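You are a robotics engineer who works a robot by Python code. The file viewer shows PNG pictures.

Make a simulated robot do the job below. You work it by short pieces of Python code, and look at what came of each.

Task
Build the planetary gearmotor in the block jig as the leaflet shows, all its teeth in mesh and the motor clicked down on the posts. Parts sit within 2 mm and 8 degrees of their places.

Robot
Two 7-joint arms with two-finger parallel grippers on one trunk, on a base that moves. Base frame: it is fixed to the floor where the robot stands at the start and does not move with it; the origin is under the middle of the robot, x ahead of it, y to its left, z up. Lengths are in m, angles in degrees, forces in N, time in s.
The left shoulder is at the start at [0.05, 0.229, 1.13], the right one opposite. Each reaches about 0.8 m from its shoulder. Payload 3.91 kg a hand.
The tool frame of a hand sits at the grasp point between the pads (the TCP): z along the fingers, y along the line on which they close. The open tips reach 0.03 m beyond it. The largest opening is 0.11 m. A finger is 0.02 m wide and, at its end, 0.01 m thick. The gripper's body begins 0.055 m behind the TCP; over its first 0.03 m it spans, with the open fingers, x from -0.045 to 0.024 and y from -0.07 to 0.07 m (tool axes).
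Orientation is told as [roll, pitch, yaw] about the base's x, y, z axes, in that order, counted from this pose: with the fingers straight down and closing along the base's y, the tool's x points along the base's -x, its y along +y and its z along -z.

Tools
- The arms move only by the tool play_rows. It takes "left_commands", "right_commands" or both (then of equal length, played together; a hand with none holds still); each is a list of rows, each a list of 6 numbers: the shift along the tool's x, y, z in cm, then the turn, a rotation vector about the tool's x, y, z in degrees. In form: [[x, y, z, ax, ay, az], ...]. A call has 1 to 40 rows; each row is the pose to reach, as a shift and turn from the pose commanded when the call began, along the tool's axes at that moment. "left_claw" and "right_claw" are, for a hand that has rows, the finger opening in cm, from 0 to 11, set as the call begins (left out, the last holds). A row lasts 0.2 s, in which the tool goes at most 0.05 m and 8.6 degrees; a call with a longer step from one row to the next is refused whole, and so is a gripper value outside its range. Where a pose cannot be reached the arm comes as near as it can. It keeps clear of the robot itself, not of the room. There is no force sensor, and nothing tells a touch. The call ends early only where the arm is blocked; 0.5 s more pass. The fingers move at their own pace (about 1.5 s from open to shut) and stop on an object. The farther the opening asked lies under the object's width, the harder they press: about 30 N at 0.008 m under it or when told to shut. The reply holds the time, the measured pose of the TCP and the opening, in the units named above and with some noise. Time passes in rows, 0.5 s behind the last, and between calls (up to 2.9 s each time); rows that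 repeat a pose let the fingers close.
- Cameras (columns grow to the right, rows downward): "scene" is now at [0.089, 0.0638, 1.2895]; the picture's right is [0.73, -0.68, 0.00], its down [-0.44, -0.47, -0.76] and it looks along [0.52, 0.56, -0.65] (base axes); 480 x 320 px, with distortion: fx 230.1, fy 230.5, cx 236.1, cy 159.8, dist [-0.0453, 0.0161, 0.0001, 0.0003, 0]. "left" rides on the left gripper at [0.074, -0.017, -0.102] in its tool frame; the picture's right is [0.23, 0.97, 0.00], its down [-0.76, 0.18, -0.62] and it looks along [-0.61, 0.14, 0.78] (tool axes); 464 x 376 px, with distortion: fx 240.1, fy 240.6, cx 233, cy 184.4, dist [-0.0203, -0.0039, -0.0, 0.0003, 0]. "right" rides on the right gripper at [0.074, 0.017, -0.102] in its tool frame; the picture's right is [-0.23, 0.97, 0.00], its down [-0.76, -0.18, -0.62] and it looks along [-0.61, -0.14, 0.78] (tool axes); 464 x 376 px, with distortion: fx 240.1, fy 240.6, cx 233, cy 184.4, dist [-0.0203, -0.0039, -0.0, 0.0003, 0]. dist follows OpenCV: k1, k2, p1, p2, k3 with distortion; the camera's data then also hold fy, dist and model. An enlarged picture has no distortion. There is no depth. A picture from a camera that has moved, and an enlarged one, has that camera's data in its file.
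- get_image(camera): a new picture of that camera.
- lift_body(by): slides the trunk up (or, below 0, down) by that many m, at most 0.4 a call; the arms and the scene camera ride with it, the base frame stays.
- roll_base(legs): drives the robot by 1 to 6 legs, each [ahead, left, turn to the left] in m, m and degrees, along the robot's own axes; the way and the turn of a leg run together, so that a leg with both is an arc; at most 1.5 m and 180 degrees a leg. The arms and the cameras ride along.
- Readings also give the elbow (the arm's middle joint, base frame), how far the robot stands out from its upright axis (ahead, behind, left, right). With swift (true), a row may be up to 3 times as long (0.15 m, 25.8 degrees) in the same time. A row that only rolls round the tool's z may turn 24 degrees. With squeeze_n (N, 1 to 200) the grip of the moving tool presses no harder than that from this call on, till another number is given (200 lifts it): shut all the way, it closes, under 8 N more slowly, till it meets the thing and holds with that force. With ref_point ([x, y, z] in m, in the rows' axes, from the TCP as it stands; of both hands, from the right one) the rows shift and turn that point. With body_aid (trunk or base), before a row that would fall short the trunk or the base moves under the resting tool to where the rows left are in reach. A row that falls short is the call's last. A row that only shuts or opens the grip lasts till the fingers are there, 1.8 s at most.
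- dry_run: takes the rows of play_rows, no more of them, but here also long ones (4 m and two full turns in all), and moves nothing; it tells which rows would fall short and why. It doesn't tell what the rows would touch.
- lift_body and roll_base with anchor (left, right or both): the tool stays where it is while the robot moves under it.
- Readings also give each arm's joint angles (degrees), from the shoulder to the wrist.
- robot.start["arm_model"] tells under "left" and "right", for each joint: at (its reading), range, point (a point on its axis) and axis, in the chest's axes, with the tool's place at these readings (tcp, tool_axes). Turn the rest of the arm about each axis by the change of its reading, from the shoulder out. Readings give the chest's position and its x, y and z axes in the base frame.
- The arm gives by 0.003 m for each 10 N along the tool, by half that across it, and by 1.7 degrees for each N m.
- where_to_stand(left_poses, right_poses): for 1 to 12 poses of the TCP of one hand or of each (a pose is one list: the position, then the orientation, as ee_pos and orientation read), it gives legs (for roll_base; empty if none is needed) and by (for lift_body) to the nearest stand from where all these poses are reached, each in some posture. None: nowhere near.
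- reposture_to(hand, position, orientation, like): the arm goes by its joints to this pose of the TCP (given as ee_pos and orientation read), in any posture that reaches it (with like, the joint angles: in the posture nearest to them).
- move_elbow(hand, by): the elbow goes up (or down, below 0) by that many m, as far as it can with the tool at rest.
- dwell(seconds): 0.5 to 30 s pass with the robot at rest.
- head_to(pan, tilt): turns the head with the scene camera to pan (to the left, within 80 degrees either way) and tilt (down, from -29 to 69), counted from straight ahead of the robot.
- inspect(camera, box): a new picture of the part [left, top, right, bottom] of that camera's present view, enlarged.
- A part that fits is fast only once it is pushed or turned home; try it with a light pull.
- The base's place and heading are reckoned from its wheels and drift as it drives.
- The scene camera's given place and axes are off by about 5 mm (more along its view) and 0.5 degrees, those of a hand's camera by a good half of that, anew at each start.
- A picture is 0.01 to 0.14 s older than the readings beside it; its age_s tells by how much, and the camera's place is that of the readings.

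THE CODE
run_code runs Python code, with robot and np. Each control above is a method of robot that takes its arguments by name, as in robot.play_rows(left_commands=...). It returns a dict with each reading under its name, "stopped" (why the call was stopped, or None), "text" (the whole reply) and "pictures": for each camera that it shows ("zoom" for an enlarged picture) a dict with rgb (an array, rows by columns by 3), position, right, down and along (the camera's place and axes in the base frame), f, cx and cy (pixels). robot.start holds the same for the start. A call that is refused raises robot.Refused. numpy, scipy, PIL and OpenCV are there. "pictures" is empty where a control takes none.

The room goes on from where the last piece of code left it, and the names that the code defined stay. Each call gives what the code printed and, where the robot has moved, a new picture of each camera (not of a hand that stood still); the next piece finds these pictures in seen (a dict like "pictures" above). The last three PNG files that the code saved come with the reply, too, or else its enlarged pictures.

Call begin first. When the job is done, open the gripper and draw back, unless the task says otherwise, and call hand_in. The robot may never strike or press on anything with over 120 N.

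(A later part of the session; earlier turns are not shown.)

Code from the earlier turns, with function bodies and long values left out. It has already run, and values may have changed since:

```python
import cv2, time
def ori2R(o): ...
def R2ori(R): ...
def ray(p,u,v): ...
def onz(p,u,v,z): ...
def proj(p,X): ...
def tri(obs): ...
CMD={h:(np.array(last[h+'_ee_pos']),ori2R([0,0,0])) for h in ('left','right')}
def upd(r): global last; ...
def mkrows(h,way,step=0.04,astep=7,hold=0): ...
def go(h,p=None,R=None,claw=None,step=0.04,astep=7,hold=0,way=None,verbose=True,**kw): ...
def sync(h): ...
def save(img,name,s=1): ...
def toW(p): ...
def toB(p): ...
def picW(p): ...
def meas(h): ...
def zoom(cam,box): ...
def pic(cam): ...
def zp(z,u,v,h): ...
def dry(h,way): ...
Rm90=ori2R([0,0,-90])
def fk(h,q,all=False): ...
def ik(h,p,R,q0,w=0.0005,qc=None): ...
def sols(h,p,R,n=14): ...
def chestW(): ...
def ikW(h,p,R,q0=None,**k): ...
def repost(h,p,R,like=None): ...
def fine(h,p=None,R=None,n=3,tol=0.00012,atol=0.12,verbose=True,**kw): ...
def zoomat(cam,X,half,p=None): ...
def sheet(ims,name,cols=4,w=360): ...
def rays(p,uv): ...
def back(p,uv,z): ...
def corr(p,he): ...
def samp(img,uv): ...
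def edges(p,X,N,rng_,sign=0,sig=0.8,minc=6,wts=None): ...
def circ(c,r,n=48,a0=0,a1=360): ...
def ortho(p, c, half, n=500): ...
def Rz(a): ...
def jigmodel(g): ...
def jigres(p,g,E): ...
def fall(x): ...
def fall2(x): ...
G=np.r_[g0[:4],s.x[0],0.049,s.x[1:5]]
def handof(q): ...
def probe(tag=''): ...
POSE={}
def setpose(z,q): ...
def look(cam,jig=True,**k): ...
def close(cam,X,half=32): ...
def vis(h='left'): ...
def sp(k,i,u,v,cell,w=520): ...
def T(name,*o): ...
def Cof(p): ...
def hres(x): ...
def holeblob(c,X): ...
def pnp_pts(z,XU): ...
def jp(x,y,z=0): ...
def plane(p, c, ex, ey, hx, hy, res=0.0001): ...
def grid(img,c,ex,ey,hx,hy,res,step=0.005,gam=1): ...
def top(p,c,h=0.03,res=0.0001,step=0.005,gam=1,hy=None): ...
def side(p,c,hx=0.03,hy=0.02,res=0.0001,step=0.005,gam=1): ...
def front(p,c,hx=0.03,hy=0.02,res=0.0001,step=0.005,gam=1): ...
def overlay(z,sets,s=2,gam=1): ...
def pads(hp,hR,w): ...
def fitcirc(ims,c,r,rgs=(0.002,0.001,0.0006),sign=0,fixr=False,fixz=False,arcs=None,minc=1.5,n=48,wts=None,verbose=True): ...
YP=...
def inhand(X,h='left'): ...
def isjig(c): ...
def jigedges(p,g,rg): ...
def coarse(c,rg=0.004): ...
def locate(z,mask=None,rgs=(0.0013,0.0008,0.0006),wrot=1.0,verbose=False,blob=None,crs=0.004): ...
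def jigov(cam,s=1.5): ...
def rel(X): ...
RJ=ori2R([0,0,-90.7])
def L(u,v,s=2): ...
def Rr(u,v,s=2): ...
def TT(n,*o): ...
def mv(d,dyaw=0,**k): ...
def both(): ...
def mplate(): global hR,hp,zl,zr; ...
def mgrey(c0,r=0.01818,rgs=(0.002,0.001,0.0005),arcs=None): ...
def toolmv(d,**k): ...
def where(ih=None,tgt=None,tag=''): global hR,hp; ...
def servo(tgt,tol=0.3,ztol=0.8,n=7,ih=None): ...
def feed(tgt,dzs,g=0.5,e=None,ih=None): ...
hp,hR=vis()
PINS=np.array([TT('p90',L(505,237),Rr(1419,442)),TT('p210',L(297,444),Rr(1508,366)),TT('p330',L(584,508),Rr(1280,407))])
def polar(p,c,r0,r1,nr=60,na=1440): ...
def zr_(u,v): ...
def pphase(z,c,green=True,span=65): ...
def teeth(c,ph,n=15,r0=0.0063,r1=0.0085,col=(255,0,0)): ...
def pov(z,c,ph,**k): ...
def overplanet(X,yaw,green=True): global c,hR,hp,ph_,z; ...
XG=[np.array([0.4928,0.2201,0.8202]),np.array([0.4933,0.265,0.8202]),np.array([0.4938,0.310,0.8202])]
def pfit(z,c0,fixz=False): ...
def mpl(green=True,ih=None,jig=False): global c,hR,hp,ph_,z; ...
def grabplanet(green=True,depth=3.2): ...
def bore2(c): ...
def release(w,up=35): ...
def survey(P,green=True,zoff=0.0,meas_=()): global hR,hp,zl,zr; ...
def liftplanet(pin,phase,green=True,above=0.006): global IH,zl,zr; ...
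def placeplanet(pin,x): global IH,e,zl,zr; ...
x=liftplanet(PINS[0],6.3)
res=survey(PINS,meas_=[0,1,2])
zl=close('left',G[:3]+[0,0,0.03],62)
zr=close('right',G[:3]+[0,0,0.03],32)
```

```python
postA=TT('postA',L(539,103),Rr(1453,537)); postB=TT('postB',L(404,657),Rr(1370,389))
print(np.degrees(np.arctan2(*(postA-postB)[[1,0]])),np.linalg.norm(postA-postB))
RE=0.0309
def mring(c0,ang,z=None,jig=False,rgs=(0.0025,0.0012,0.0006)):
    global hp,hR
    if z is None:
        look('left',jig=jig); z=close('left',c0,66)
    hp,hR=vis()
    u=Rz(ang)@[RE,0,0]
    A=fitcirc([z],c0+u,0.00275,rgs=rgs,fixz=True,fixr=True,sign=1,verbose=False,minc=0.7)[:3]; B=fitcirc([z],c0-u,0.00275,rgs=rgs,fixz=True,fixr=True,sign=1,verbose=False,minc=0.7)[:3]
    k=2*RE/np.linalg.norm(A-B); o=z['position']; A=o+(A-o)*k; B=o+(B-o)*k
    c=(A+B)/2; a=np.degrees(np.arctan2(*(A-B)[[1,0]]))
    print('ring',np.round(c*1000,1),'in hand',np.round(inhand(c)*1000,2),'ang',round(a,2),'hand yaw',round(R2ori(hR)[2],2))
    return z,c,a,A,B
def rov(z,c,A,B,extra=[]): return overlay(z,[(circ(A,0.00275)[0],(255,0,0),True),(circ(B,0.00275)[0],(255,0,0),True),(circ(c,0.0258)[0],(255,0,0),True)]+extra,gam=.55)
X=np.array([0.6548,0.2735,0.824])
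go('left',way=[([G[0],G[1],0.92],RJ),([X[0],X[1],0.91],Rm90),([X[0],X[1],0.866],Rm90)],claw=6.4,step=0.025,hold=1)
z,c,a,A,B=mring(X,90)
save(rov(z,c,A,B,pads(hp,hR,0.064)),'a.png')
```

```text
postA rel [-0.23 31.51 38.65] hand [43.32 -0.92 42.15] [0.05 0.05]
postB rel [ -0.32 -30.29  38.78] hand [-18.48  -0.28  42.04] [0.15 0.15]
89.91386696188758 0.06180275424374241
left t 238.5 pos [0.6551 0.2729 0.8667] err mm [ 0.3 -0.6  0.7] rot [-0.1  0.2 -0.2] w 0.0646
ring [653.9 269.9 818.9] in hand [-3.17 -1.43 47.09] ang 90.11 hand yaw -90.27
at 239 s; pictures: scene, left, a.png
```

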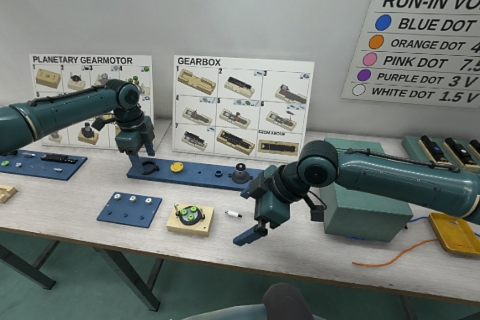

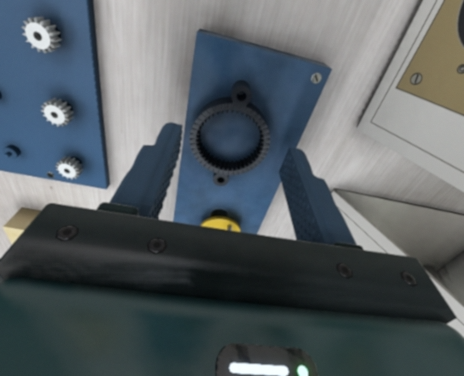

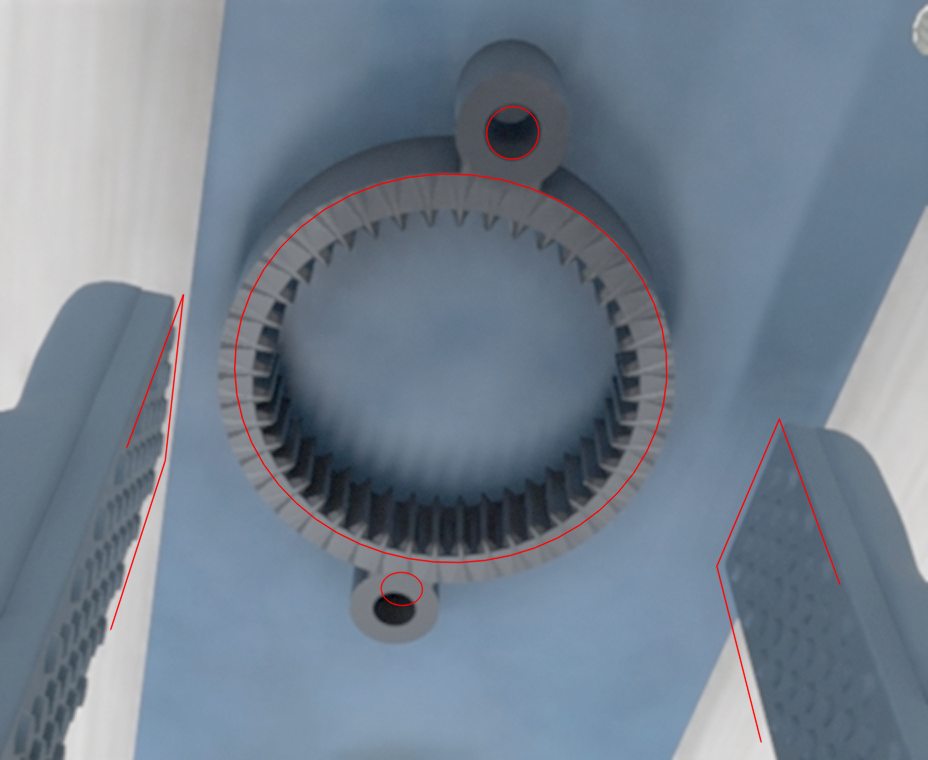

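```python
def darkhole(z,c,r,rg=0.004):
    res=0.0001; h=rg+2*r
    im=plane(z,c,[1,0,0],[0,-1,0],h,h,res).astype(np.float32).mean(2); n=im.shape[0]
    k=int(1.5*r/res); yy,xx=np.mgrid[-k:k+1,-k:k+1]; d=np.hypot(xx,yy)*res
    inn=((d<r*0.95)&(d>r*0.4)).astype(np.float32); out=((d>r*1.05)&(d<r*1.45)).astype(np.float32)
    f=cv2.filter2D(np.log(im+8),-1,out/out.sum()-inn/inn.sum()); m=int(rg/res); c0=n//2
    sub=f[c0-m:c0+m,c0-m:c0+m]; j,i=np.unravel_index(np.argmax(sub),sub.shape)
    return c+np.array([(i-m+.5)*res,(j-m+.5)*res,0])
def mring(c0,ang,z=None,jig=False,rg=0.0045):
    global hp,hR
    if z is None:
        look('left',jig=jig); z=close('left',c0,66)
    hp,hR=vis()
    u=Rz(ang)@[RE,0,0]
    A,B=[fitcirc([z],darkhole(z,c0+s_*u,0.00275,rg),0.00275,rgs=(0.0007,0.0005),fixz=True,sign=1,verbose=False,minc=0.5)[:3] for s_ in(1,-1)]
    k=2*RE/np.linalg.norm(A-B); o=z['position']; A=o+(A-o)*k; B=o+(B-o)*k
    c=(A+B)/2; a=np.degrees(np.arctan2(*(A-B)[[1,0]]))
    print('ring',np.round(c*1000,1),'in hand',np.round(inhand(c)*1000,2),'ang',round(a,2),'hand yaw',round(R2ori(hR)[2],2))
    return z,c,a,A,B
z,c,a,A,B=mring(X,90,z)
save(rov(z,c,A,B,pads(hp,hR,0.064)),'a.png')
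```

```text
ring [652.8 272.6 827.2] in hand [-0.47 -2.51 38.83] ang 89.84 hand yaw -90.27
at 239 s; pictures: a.png
```

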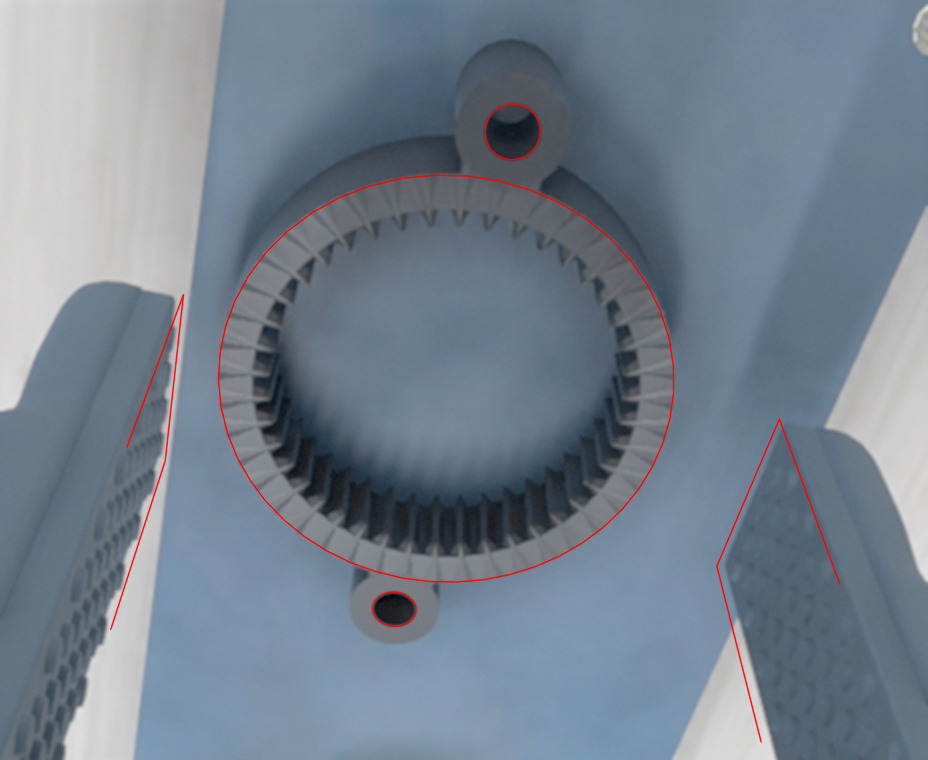

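```python
def grabring(c,a,depth=7):
    global z,A,B
    toolmv(inhand(c)*1000-[0,0,30-depth+0.5],hold=1)
    look('left',jig=False); hp,hR=vis(); z,c,a,A,B=mring(hp+hR@[0,0,(30-depth)/1000],a)
    d=inhand(c)*1000-[0,0,30-depth]
    if abs(d[1])>0.6 or abs(d[2])>1.2: toolmv(d*0.8)
    go('left',claw=0,squeeze_n=25,hold=3)
    mv([0,0,20],step=0.005)
    look('left',jig=False); hp,hR=vis(); z,c,a,A,B=mring(hp+hR@[0,0,(30-depth)/1000],a)
    return c,a
c,a=grabring(c,a)
IHr=inhand(c); angr=a-R2ori(hR)[2]
save(rov(z,c,A,B),'a.png')
```

```text
ring [653.7 273.8 827.1] in hand [-0.48  1.12 24.32] ang 89.87 hand yaw -90.22
left t 241.7 pos [0.6533 0.2731 0.8498] err mm [0.1 0.4 0.2] rot [-0.1  0.2  0.1] w 0.0505
ring [652.6 273.7 846.9] in hand [-0.63  0.14 23.43] ang 89.63 hand yaw -90.0
at 243 s; pictures: scene, left, a.png
```

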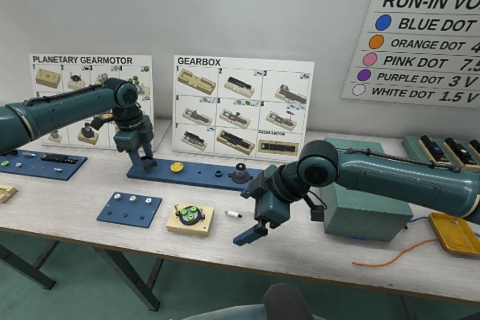

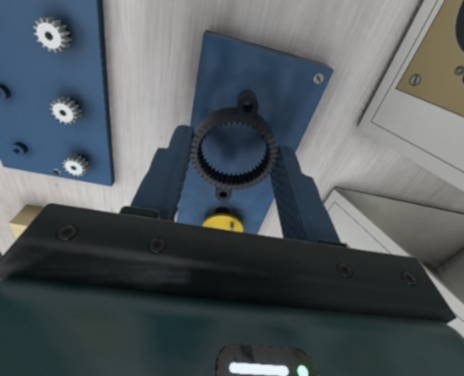

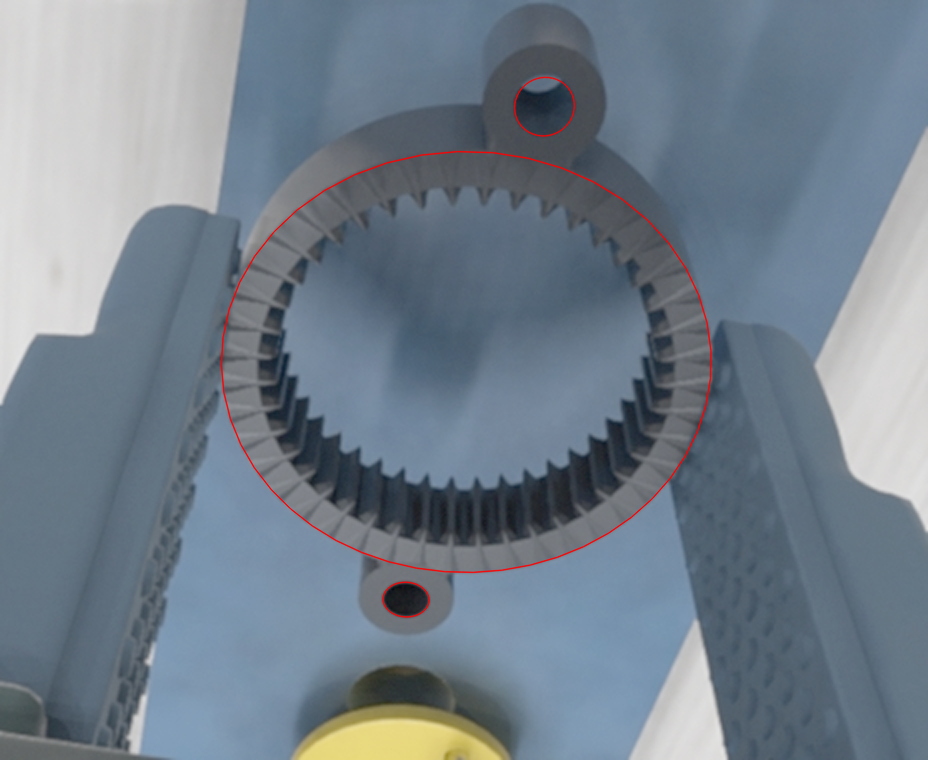

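```python
def ringover():
    global zl,zr,z,c,a,A,B,hp,hR
    PM=(postA+postB)/2; pa_=np.degrees(np.arctan2(*(postA-postB)[[1,0]]))
    R=ori2R([0,0,pa_-angr]); t=PM+[0,0,0.0115+0.006]-R@IHr+np.array([0.0001,-0.0007,-0.0005]); p=CMD['left'][0]
    go('left',way=[([p[0],p[1],0.93],CMD['left'][1]),([t[0],t[1],0.93],R),(t,R)],step=0.02,hold=1,verbose=False)
    both(); hp,hR=vis(); zl=close('left',hp+hR@IHr,66); z,c,a,A,B=mring(hp+hR@IHr,pa_,zl,rg=0.002)
    zr=close('right',c-[0,0,0.01],36); print(POSE['left']['q'],'A-postA',(A-postA)*1000,'B-postB',(B-postB)*1000)
    ex=[(np.array([postA,postB]),(0,255,255),None),(circ(c-[0,0,0.0115],0.0258)[0],(0,255,0),True)]
    save(np.hstack([rov(zl,c,A,B,ex),rov(zr,c,A,B,ex)]),'a.png')
ringover()
```

```text
ring [502.9  99.4 885.1] in hand [ 1.96 -1.28 20.44] ang 91.64 hand yaw -89.79
(0.046, [12, 15, 24, 8, 0, 14, 1]) A-postA [-2.385   3.4202 21.1015] B-postB [-0.5202  3.4482 20.9715]
at 247 s; pictures: scene, left, a.png
```

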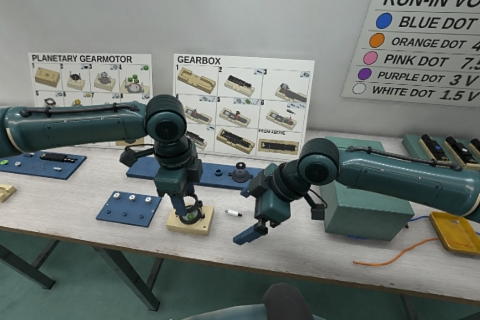

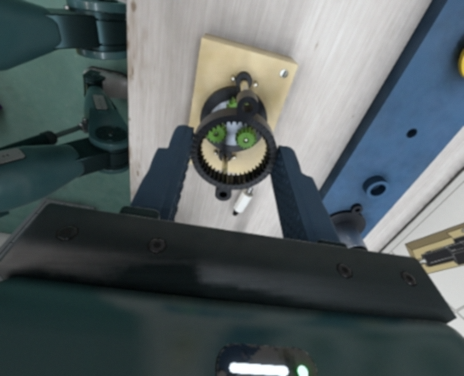

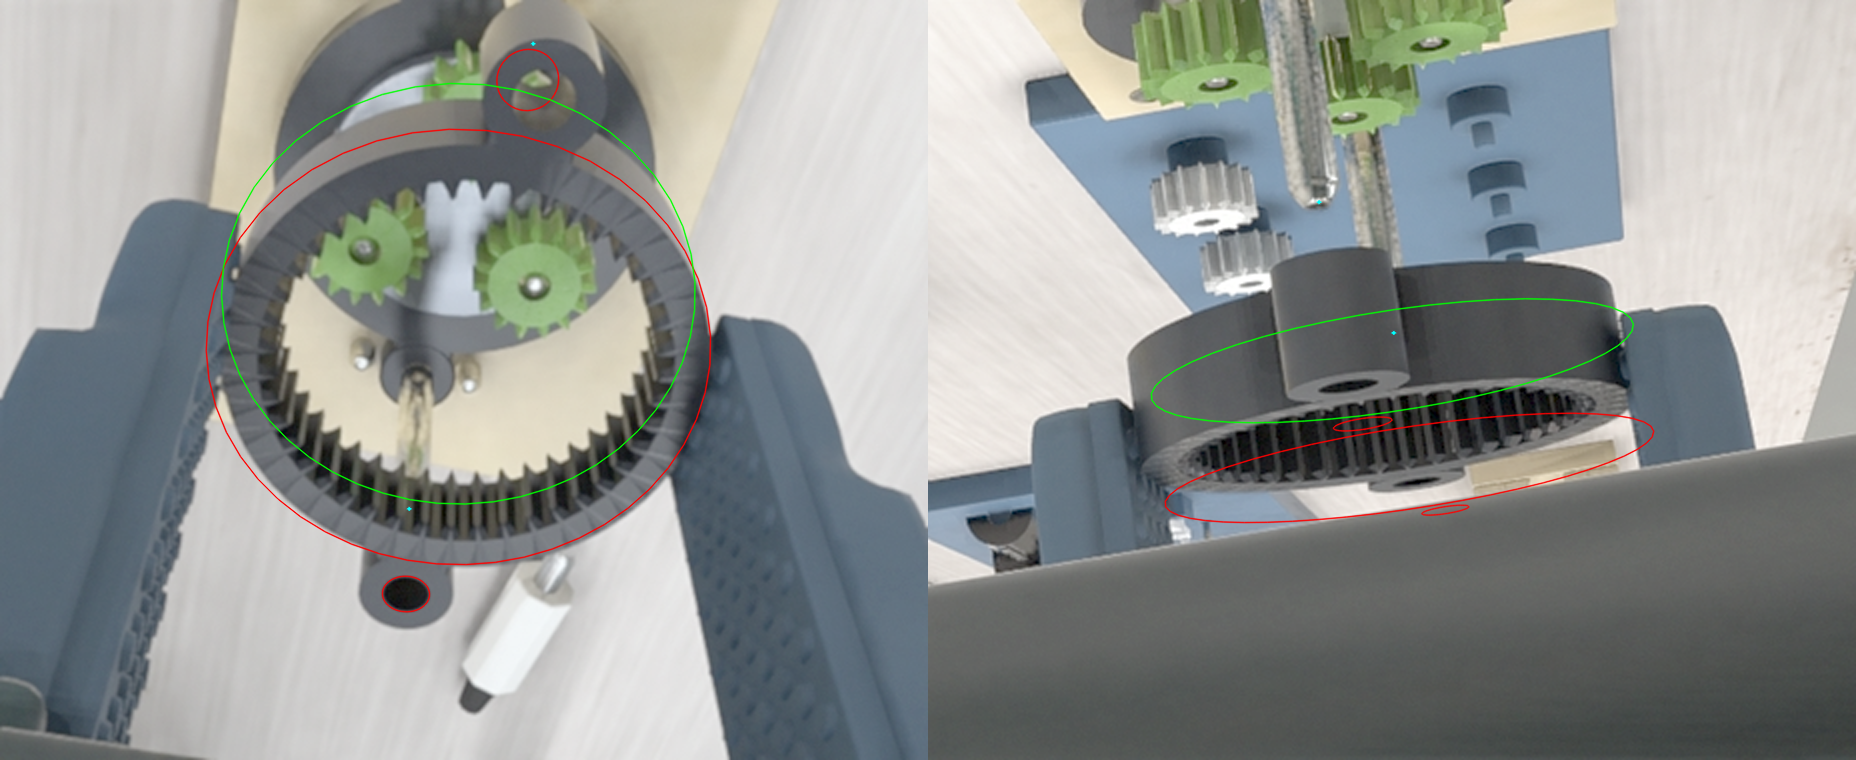

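```python
A=TT('A',L(544,100),Rr(1416,482)); B=TT('B',L(406,594),Rr(1347,386))
c=(A+B)/2; print(inhand(c)*1000,IHr*1000,np.linalg.norm(A-B),'A-postA',(A-postA)*1000,'B-postB',(B-postB)*1000)
ex=[(np.array([postA,postB]),(0,255,255),None),(circ(c-[0,0,0.0115],0.0258)[0],(0,255,0),True)]
save(np.hstack([rov(zl,c,A,B,ex),rov(zr,c,A,B,ex)]),'a.png')
```

```text
A rel [-0.1  32.32 56.41] hand [30.24  0.45 23.75] [0.08 0.08]
B rel [ -0.28 -29.62  56.56] hand [-31.7    0.04  23.65] [0.02 0.02]
[-0.7298  0.2475 23.7016] [-0.6299  0.1397 23.4315] 0.06193918830035804 A-postA [ 0.1336  0.8106 17.7642] B-postB [ 0.0426  0.6744 17.7818]
at 247 s; pictures: a.png
```

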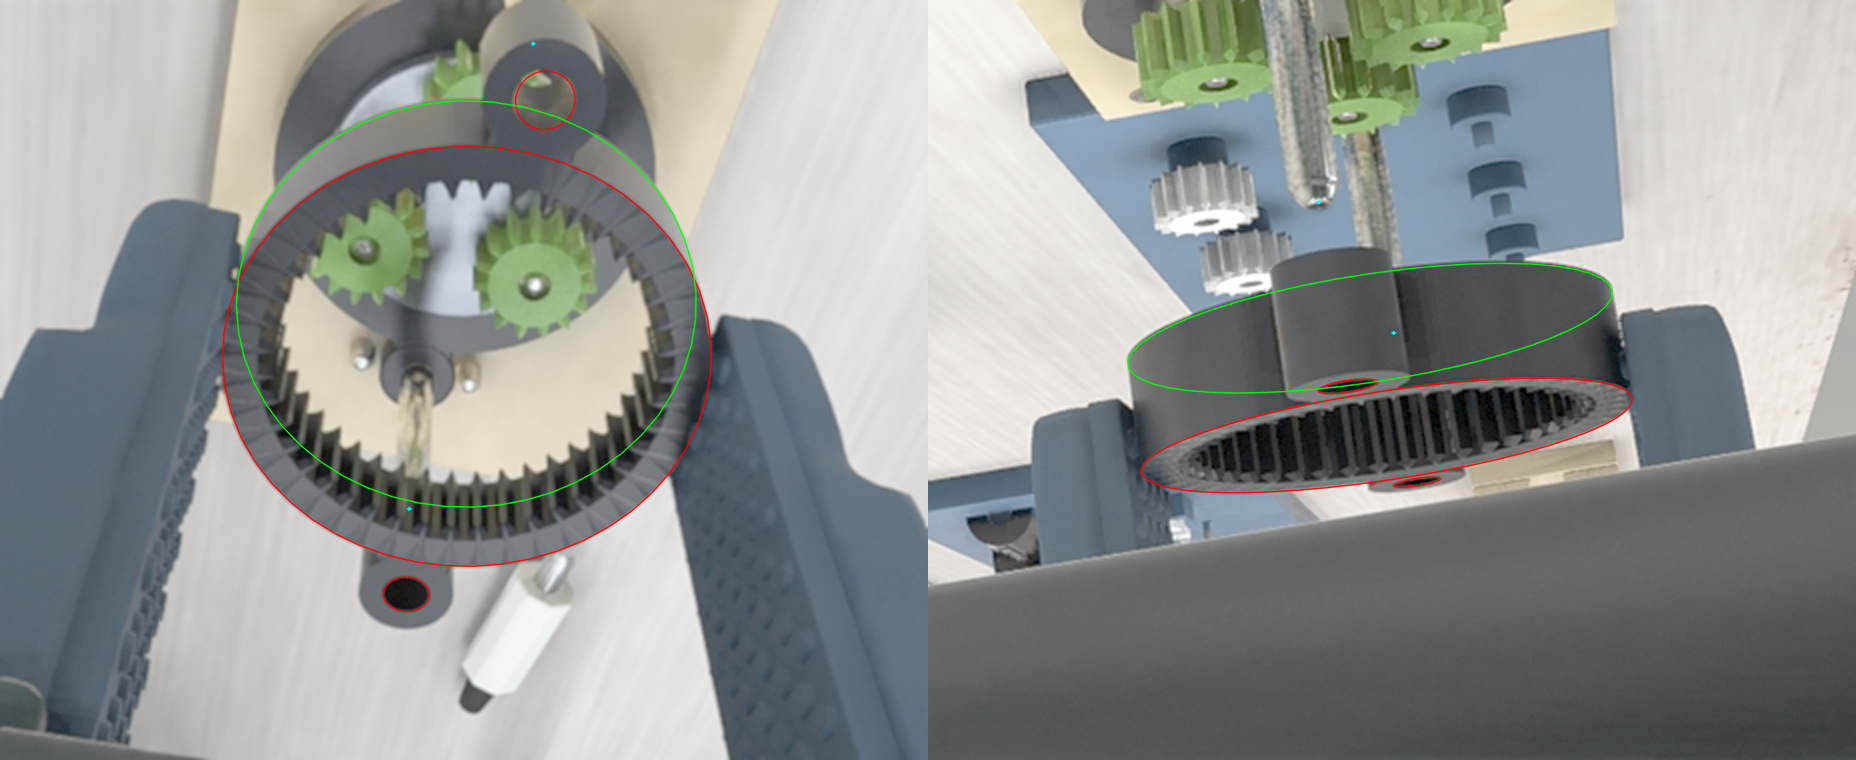

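```python
PM=(postA+postB)/2
IH=inhand(c)+[0,0,0.0116]
e=servo(PM+[0,0,0.0012],tol=0.5,n=5)
e=feed(PM,[-e[2]-1.2-1.2,-1.5,-2],e=e,g=0.3)
def sideview(c,hx=0.035,hy=0.026,name='a.png',gam=.7):
    global zr,zl
    look('right',wrot=0.3); zr=close('right',c,40); zl=close('left',c,62)
    s_=side(zr,c,hx,hy,2*hy/760,gam=gam)[:760]
    save(np.hstack([overlay(zl,[],gam=gam)[:s_.shape[0]],s_]),name)
sideview(G[:3]+[0,0,0.028])
```

```text
off [0.18 0.75 5.  ] ori [ -0.11  -0.05 -89.8 ] cmd-vis [-0.  -1.6 -1.1] 0.047
 off [0.05 0.87 0.05] ori [ -0.26  -0.07 -89.81] cmd-vis [-0.1 -2.1 -1.1] 0.029
 off [ 0.17 -0.22 -0.02] ori [ -0.21  -0.04 -89.82] cmd-vis [-0.2 -1.5 -1.1] 0.031
feed off [-0.72 -0.47 -0.84] ori [ -0.2   -0.02 -89.83] cmd-vis [ 0.6 -1.2 -1.4] 0.032
feed off [ 0.2  -0.94 -2.53] ori [ -0.18  -0.11 -89.79] cmd-vis [-0.1 -0.6 -1.3] 0.035
feed off [ 0.11 -0.12 -4.9 ] ori [ -0.1   -0.17 -89.85] cmd-vis [ 0.  -1.2 -0.9] 0.039
at 250 s; pictures: scene, left, a.png
```

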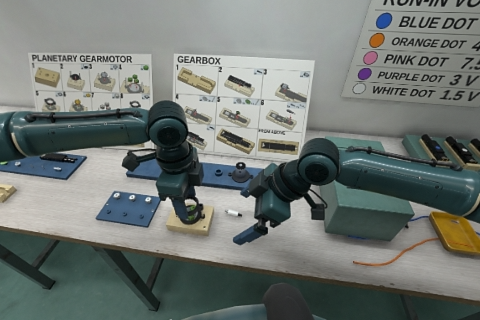

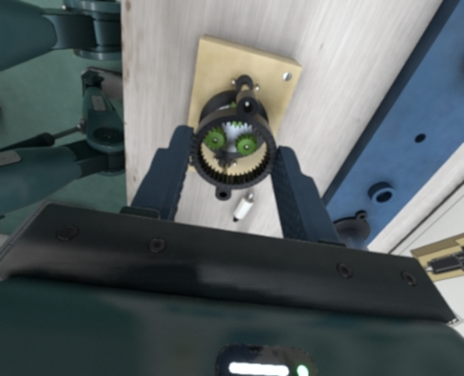

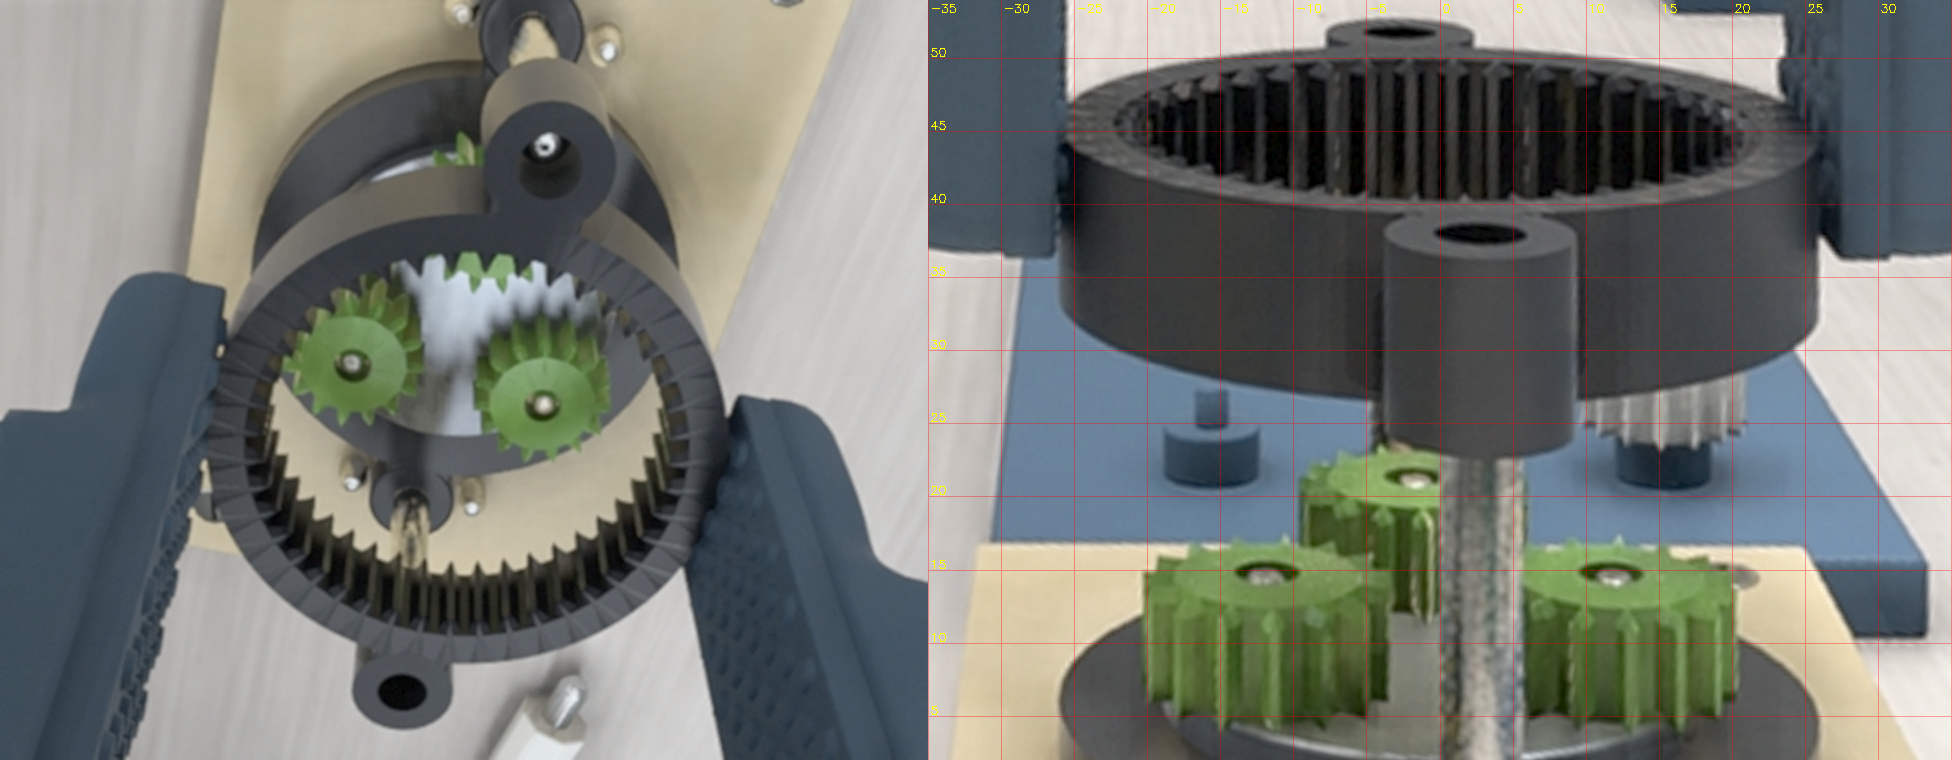

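```python
e=feed(PM,[-4,-4,-4,-3.5],e=e,g=0.5)
for k in range(4):
    e=feed(PM,[-1.5],e=e,g=0.4)
    if (CMD['left'][0]-hp)[2]<-0.003: print('blocked'); break
sideview(G[:3]+[0,0,0.02])
```

```text
feed off [ 0.17 -0.11 -9.17] ori [ -0.08  -0.17 -89.85] cmd-vis [-0.1 -1.1 -0.6] 0.043
feed off [ -0.51  -0.4  -12.38] ori [ -0.26  -0.07 -89.98] cmd-vis [ 0.4 -0.7 -1.4] 0.049
feed off [ -0.37  -0.24 -16.73] ori [ -0.35  -0.11 -90.04] cmd-vis [ 0.4 -0.7 -1. ] 0.058
feed off [ -0.42  -0.09 -19.91] ori [ -0.3   -0.15 -90.05] cmd-vis [ 0.7 -0.8 -1.4] 0.056
feed off [  0.46   0.   -21.95] ori [ -0.27  -0.16 -90.  ] cmd-vis [ 0.  -0.8 -0.8] 0.045
feed off [  0.34  -0.18 -22.23] ori [ -0.26  -0.21 -89.95] cmd-vis [-0.  -0.7 -2. ] 0.041
feed off [  0.06  -0.44 -22.58] ori [ -0.38  -0.29 -90.01] cmd-vis [ 0.  -0.4 -3.2] 0.036
blocked
at 253 s; pictures: scene, left, a.png
```

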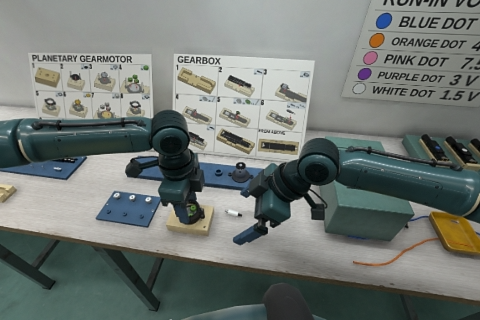

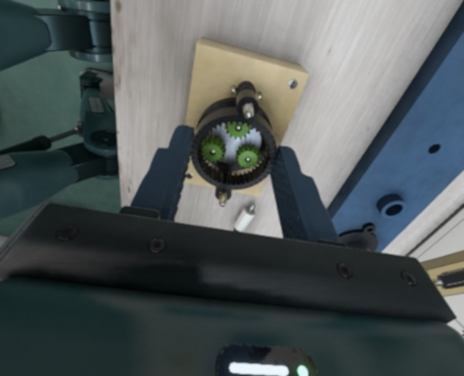

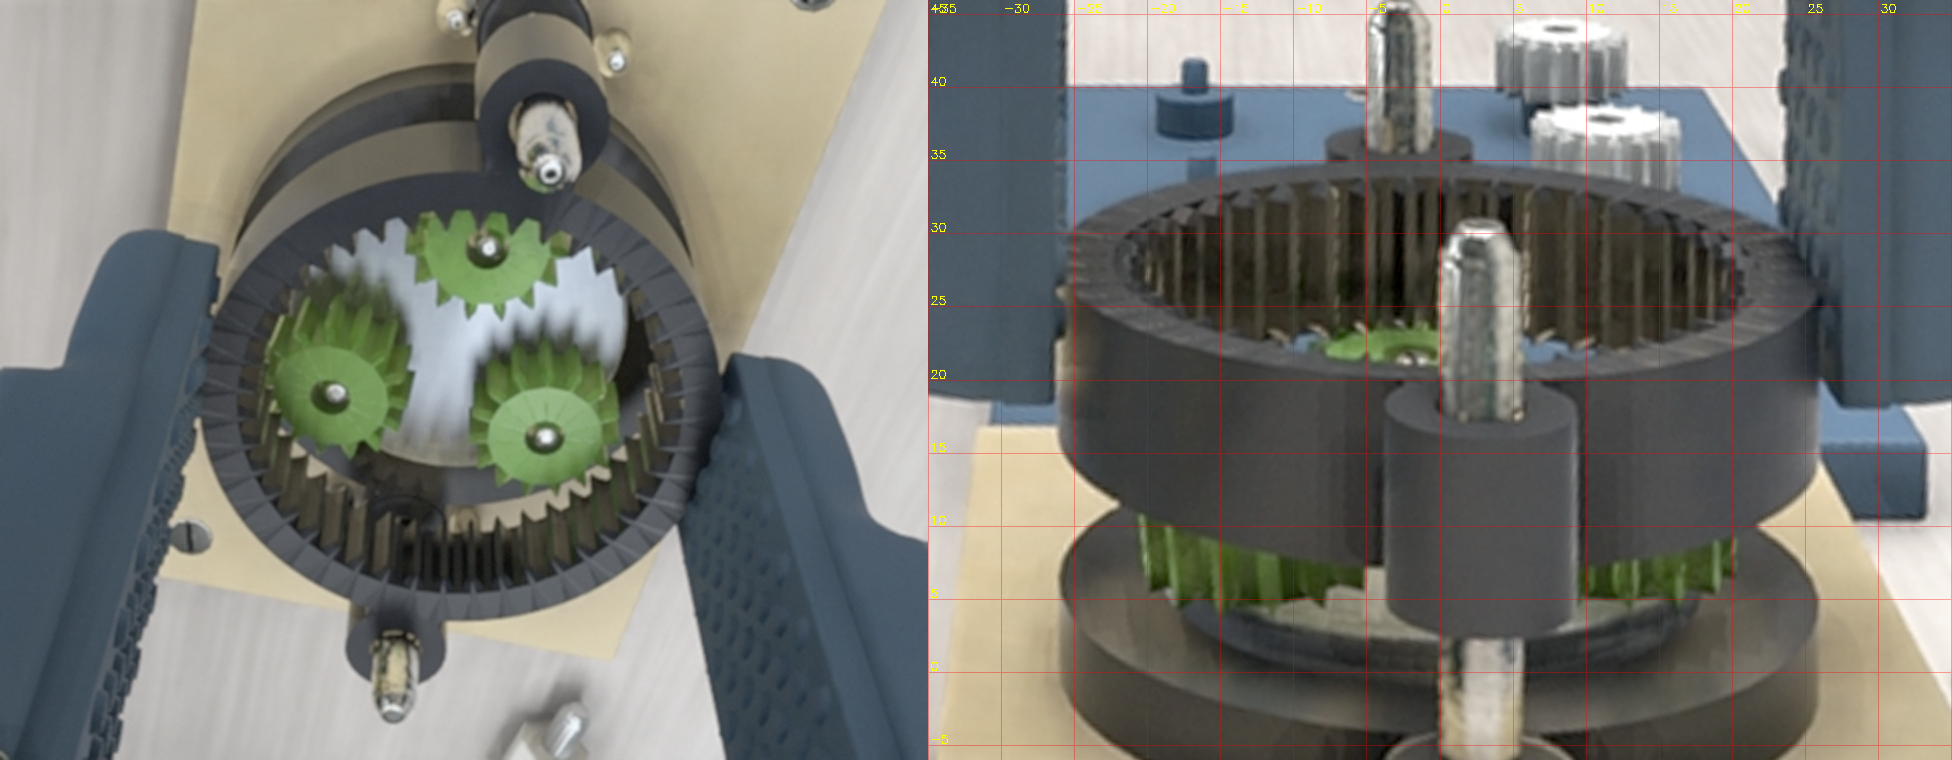

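```python
z1=close('left',G[:3]+[-0.012,-0.006,0.017],32); z2=close('left',G[:3]+[0.012,-0.006,0.017],32)
im1=top(z1,G[:3]+[-0.012,-0.008,0.0165],0.014,0.00004,0.005,gam=.55); im2=top(z2,G[:3]+[0.012,-0.008,0.0165],0.014,0.00004,0.005,gam=.55)
e=feed(PM,[3.0],e=e,g=0.0)
z1=close('left',G[:3]+[-0.012,-0.006,0.017],32); z2=close('left',G[:3]+[0.012,-0.006,0.017],32)
im3=top(z1,G[:3]+[-0.012,-0.008,0.0165],0.014,0.00004,0.005,gam=.55); im4=top(z2,G[:3]+[0.012,-0.008,0.0165],0.014,0.00004,0.005,gam=.55)
save(np.vstack([np.hstack([im1,im2]),np.hstack([im3,im4])]),'a.png')
```

```text
feed off [  0.12  -0.41 -21.83] ori [ -0.22  -0.16 -89.94] cmd-vis [ 0.1 -0.3 -1. ] 0.043
at 253 s; pictures: scene, a.png
```

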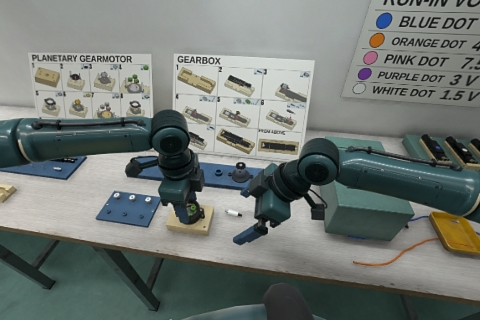

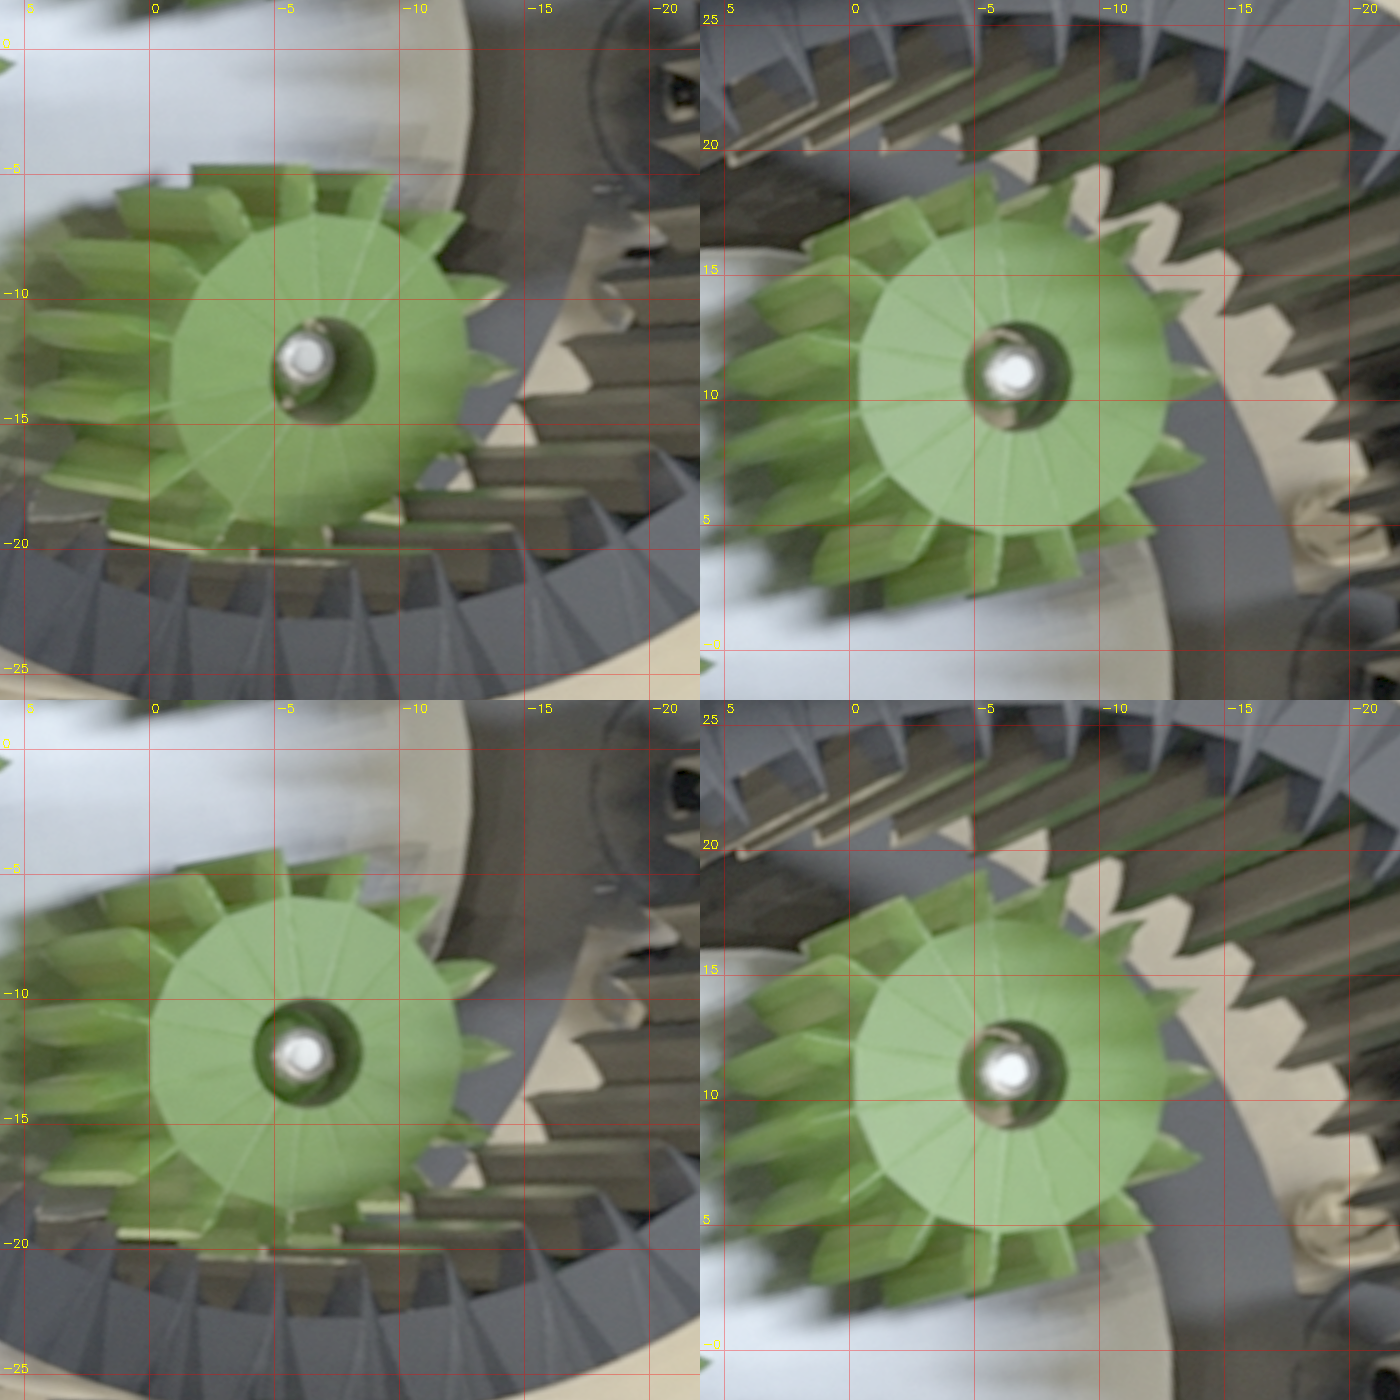

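```python
def wiggle(dz,r=0.7,yaw=1.0,n=16,turns=2,dxy=(0,0)):
    p0,R=CMD['left']; way=[]
    for k in range(1,n+1):
        t=k/n; a_=2*np.pi*turns*t; s_=min(1,4*t,4*(1-t))
        way.append((p0+np.array([dxy[0]*min(1,4*t)+s_*r*np.cos(a_),dxy[1]*min(1,4*t)+s_*r*np.sin(a_),dz*t])/1000,Rz(s_*yaw*np.sin(a_*1.5))@R))
    go('left',way=way,verbose=False)
e=feed(PM,[1.0],e=e*0); 
wiggle(-3.5,dxy=(-0.2,0.2)); e=where(None,PM)
```

```text
feed off [  0.1   -0.46 -20.86] ori [ -0.21  -0.19 -89.95] cmd-vis [ 0.1 -0.3 -0.9] 0.045
 off [ -0.     0.3  -24.58] ori [ -0.09   0.09 -90.04] cmd-vis [ 0.1 -0.7 -0.7] 0.042
at 257 s; pictures: scene, 835_zoom.png, 838_zoom.png
```

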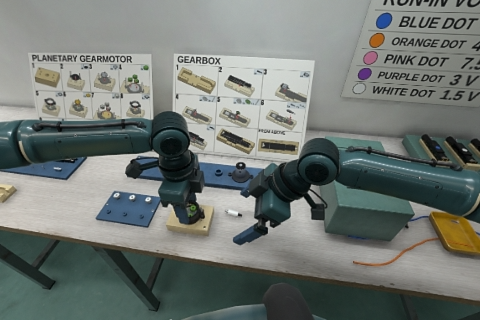

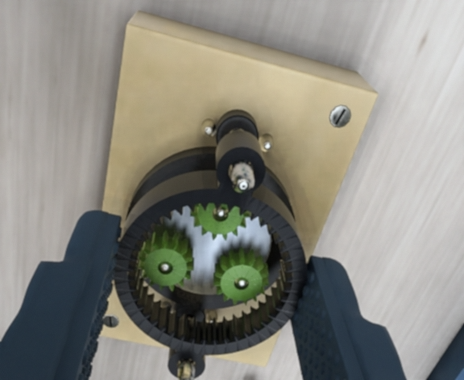

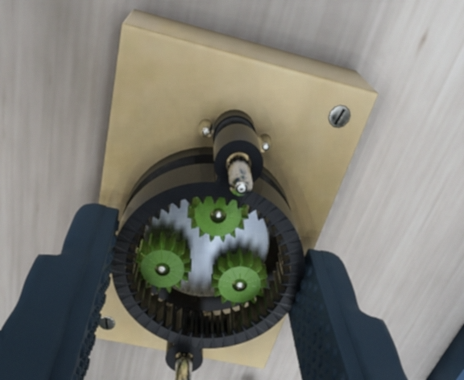

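```python
for dz in (-2,-2,-2,-1.6,-1.2):
    e=feed(PM,[dz],e=e,g=0.4)
    if (CMD['left'][0]-hp)[2]<-0.0025: print('blocked'); break
sideview(G[:3]+[0,0,0.018])
```

```text
feed off [  0.     0.24 -26.9 ] ori [ -0.17   0.08 -89.73] cmd-vis [ 0.  -0.8 -0.4] 0.036
feed off [  0.82   0.16 -28.6 ] ori [ -0.26   0.02 -89.58] cmd-vis [-0.8 -0.8 -0.7] 0.036
feed off [  0.76   0.17 -30.83] ori [ -0.17   0.1  -89.59] cmd-vis [-1.1 -0.9 -0.5] 0.048
feed off [  0.38   0.05 -32.46] ori [ -0.12   0.05 -89.55] cmd-vis [-0.9 -0.8 -0.4] 0.039
feed off [  0.36  -0.04 -32.49] ori [ -0.12   0.06 -89.55] cmd-vis [-1.1 -0.7 -1.6] 0.03
at 260 s; pictures: scene, left, a.png
```

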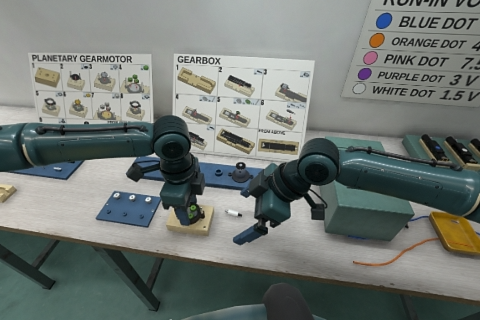

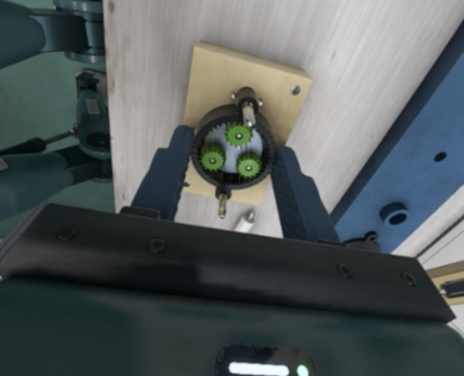

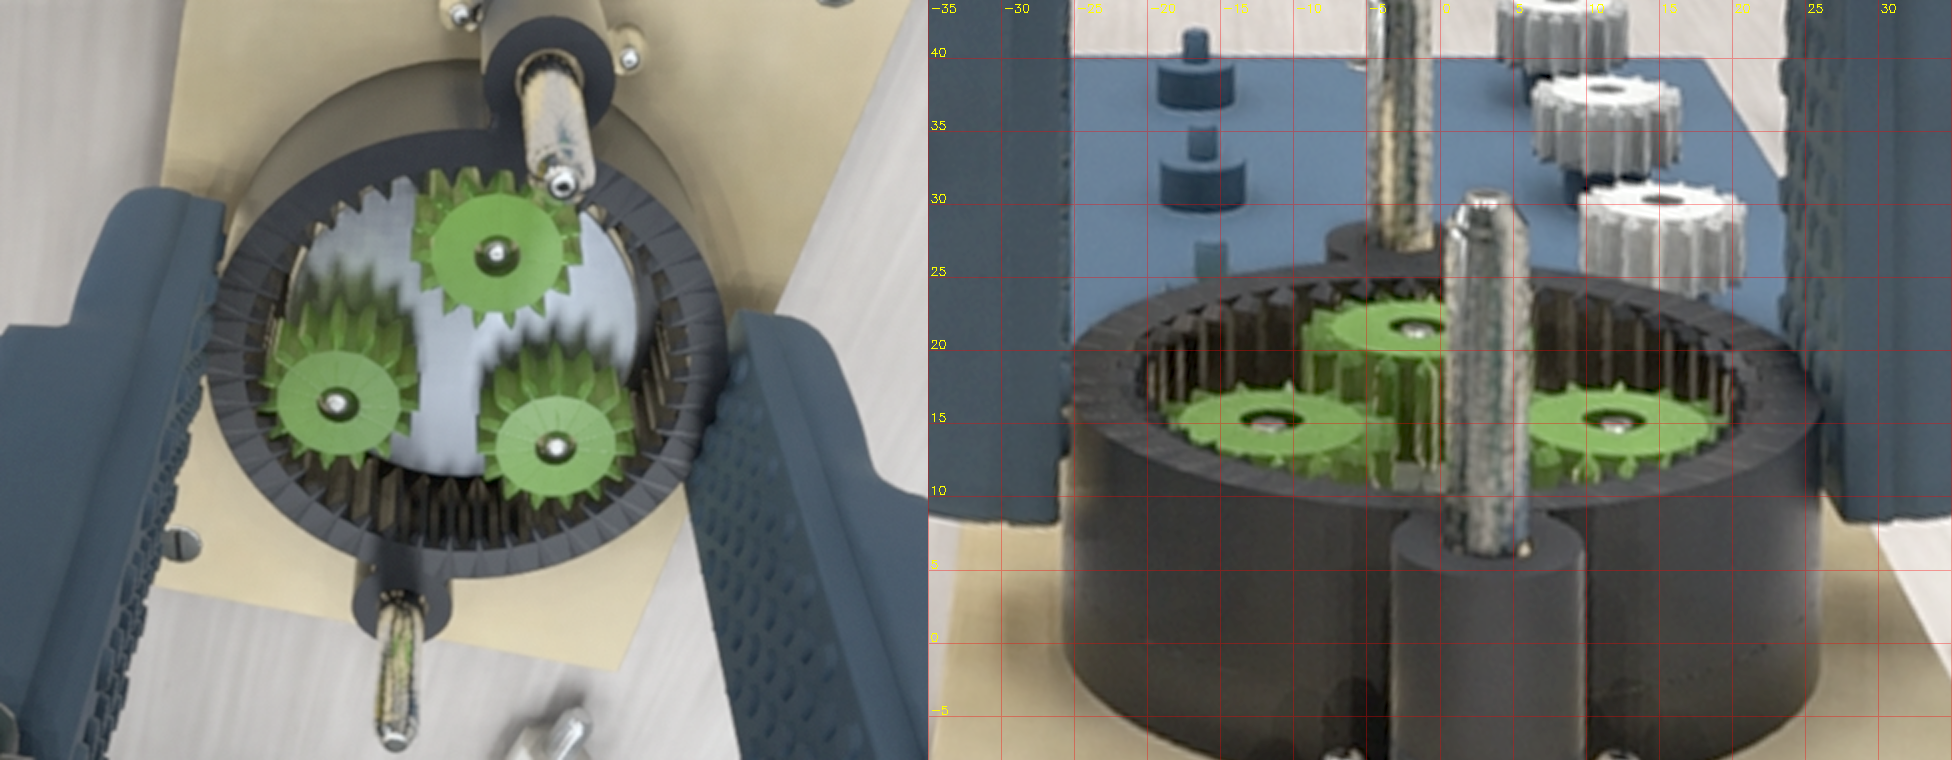

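```python
mv([0,0,0.8]); release(6.0,45)
go('left',[G[0],G[1]-0.014,0.905],RJ,claw=7,hold=2,verbose=False)
PINS=np.array([res[k][0] for k in range(3)])
res=survey(PINS,meas_=[0,1,2])
def sunphase(res):
    P=np.array([res[k][0] for k in range(3)]); cc=P.mean(0); o=[]
    for k in range(3):
        f=np.degrees(np.arctan2(*(P[k]-cc)[[1,0]])); o.append((f-(res[k][1]-f)*15/12)%30)
        print('phi',round(f,2),'sun',round(o[-1],1))
    print('centre',rel(cc)); return cc,np.degrees(np.angle(np.exp(1j*np.radians(o)*12).sum()))/12%30
cc,sig=sunphase(res); print(sig)
y1=close('left',YP.mean(0)-[0,0,0.008],36)
```

```text
0 planet rel [-0.15 13.89 16.8 ] off pin [0.26 0.03 0.  ] phase 5.9
1 planet rel [-11.79  -5.96  16.87] off pin [0.11 0.44 0.  ] phase 7.1
2 planet rel [11.21 -6.01 16.89] off pin [0.02 0.4  0.  ] phase 6.7
phi 89.6 sun 14.2
phi -150.25 sun 13.1
phi -30.15 sun 13.7
centre [-0.24  0.64 16.85]
13.667480199201693
at 264 s; pictures: scene, left, a.png
```

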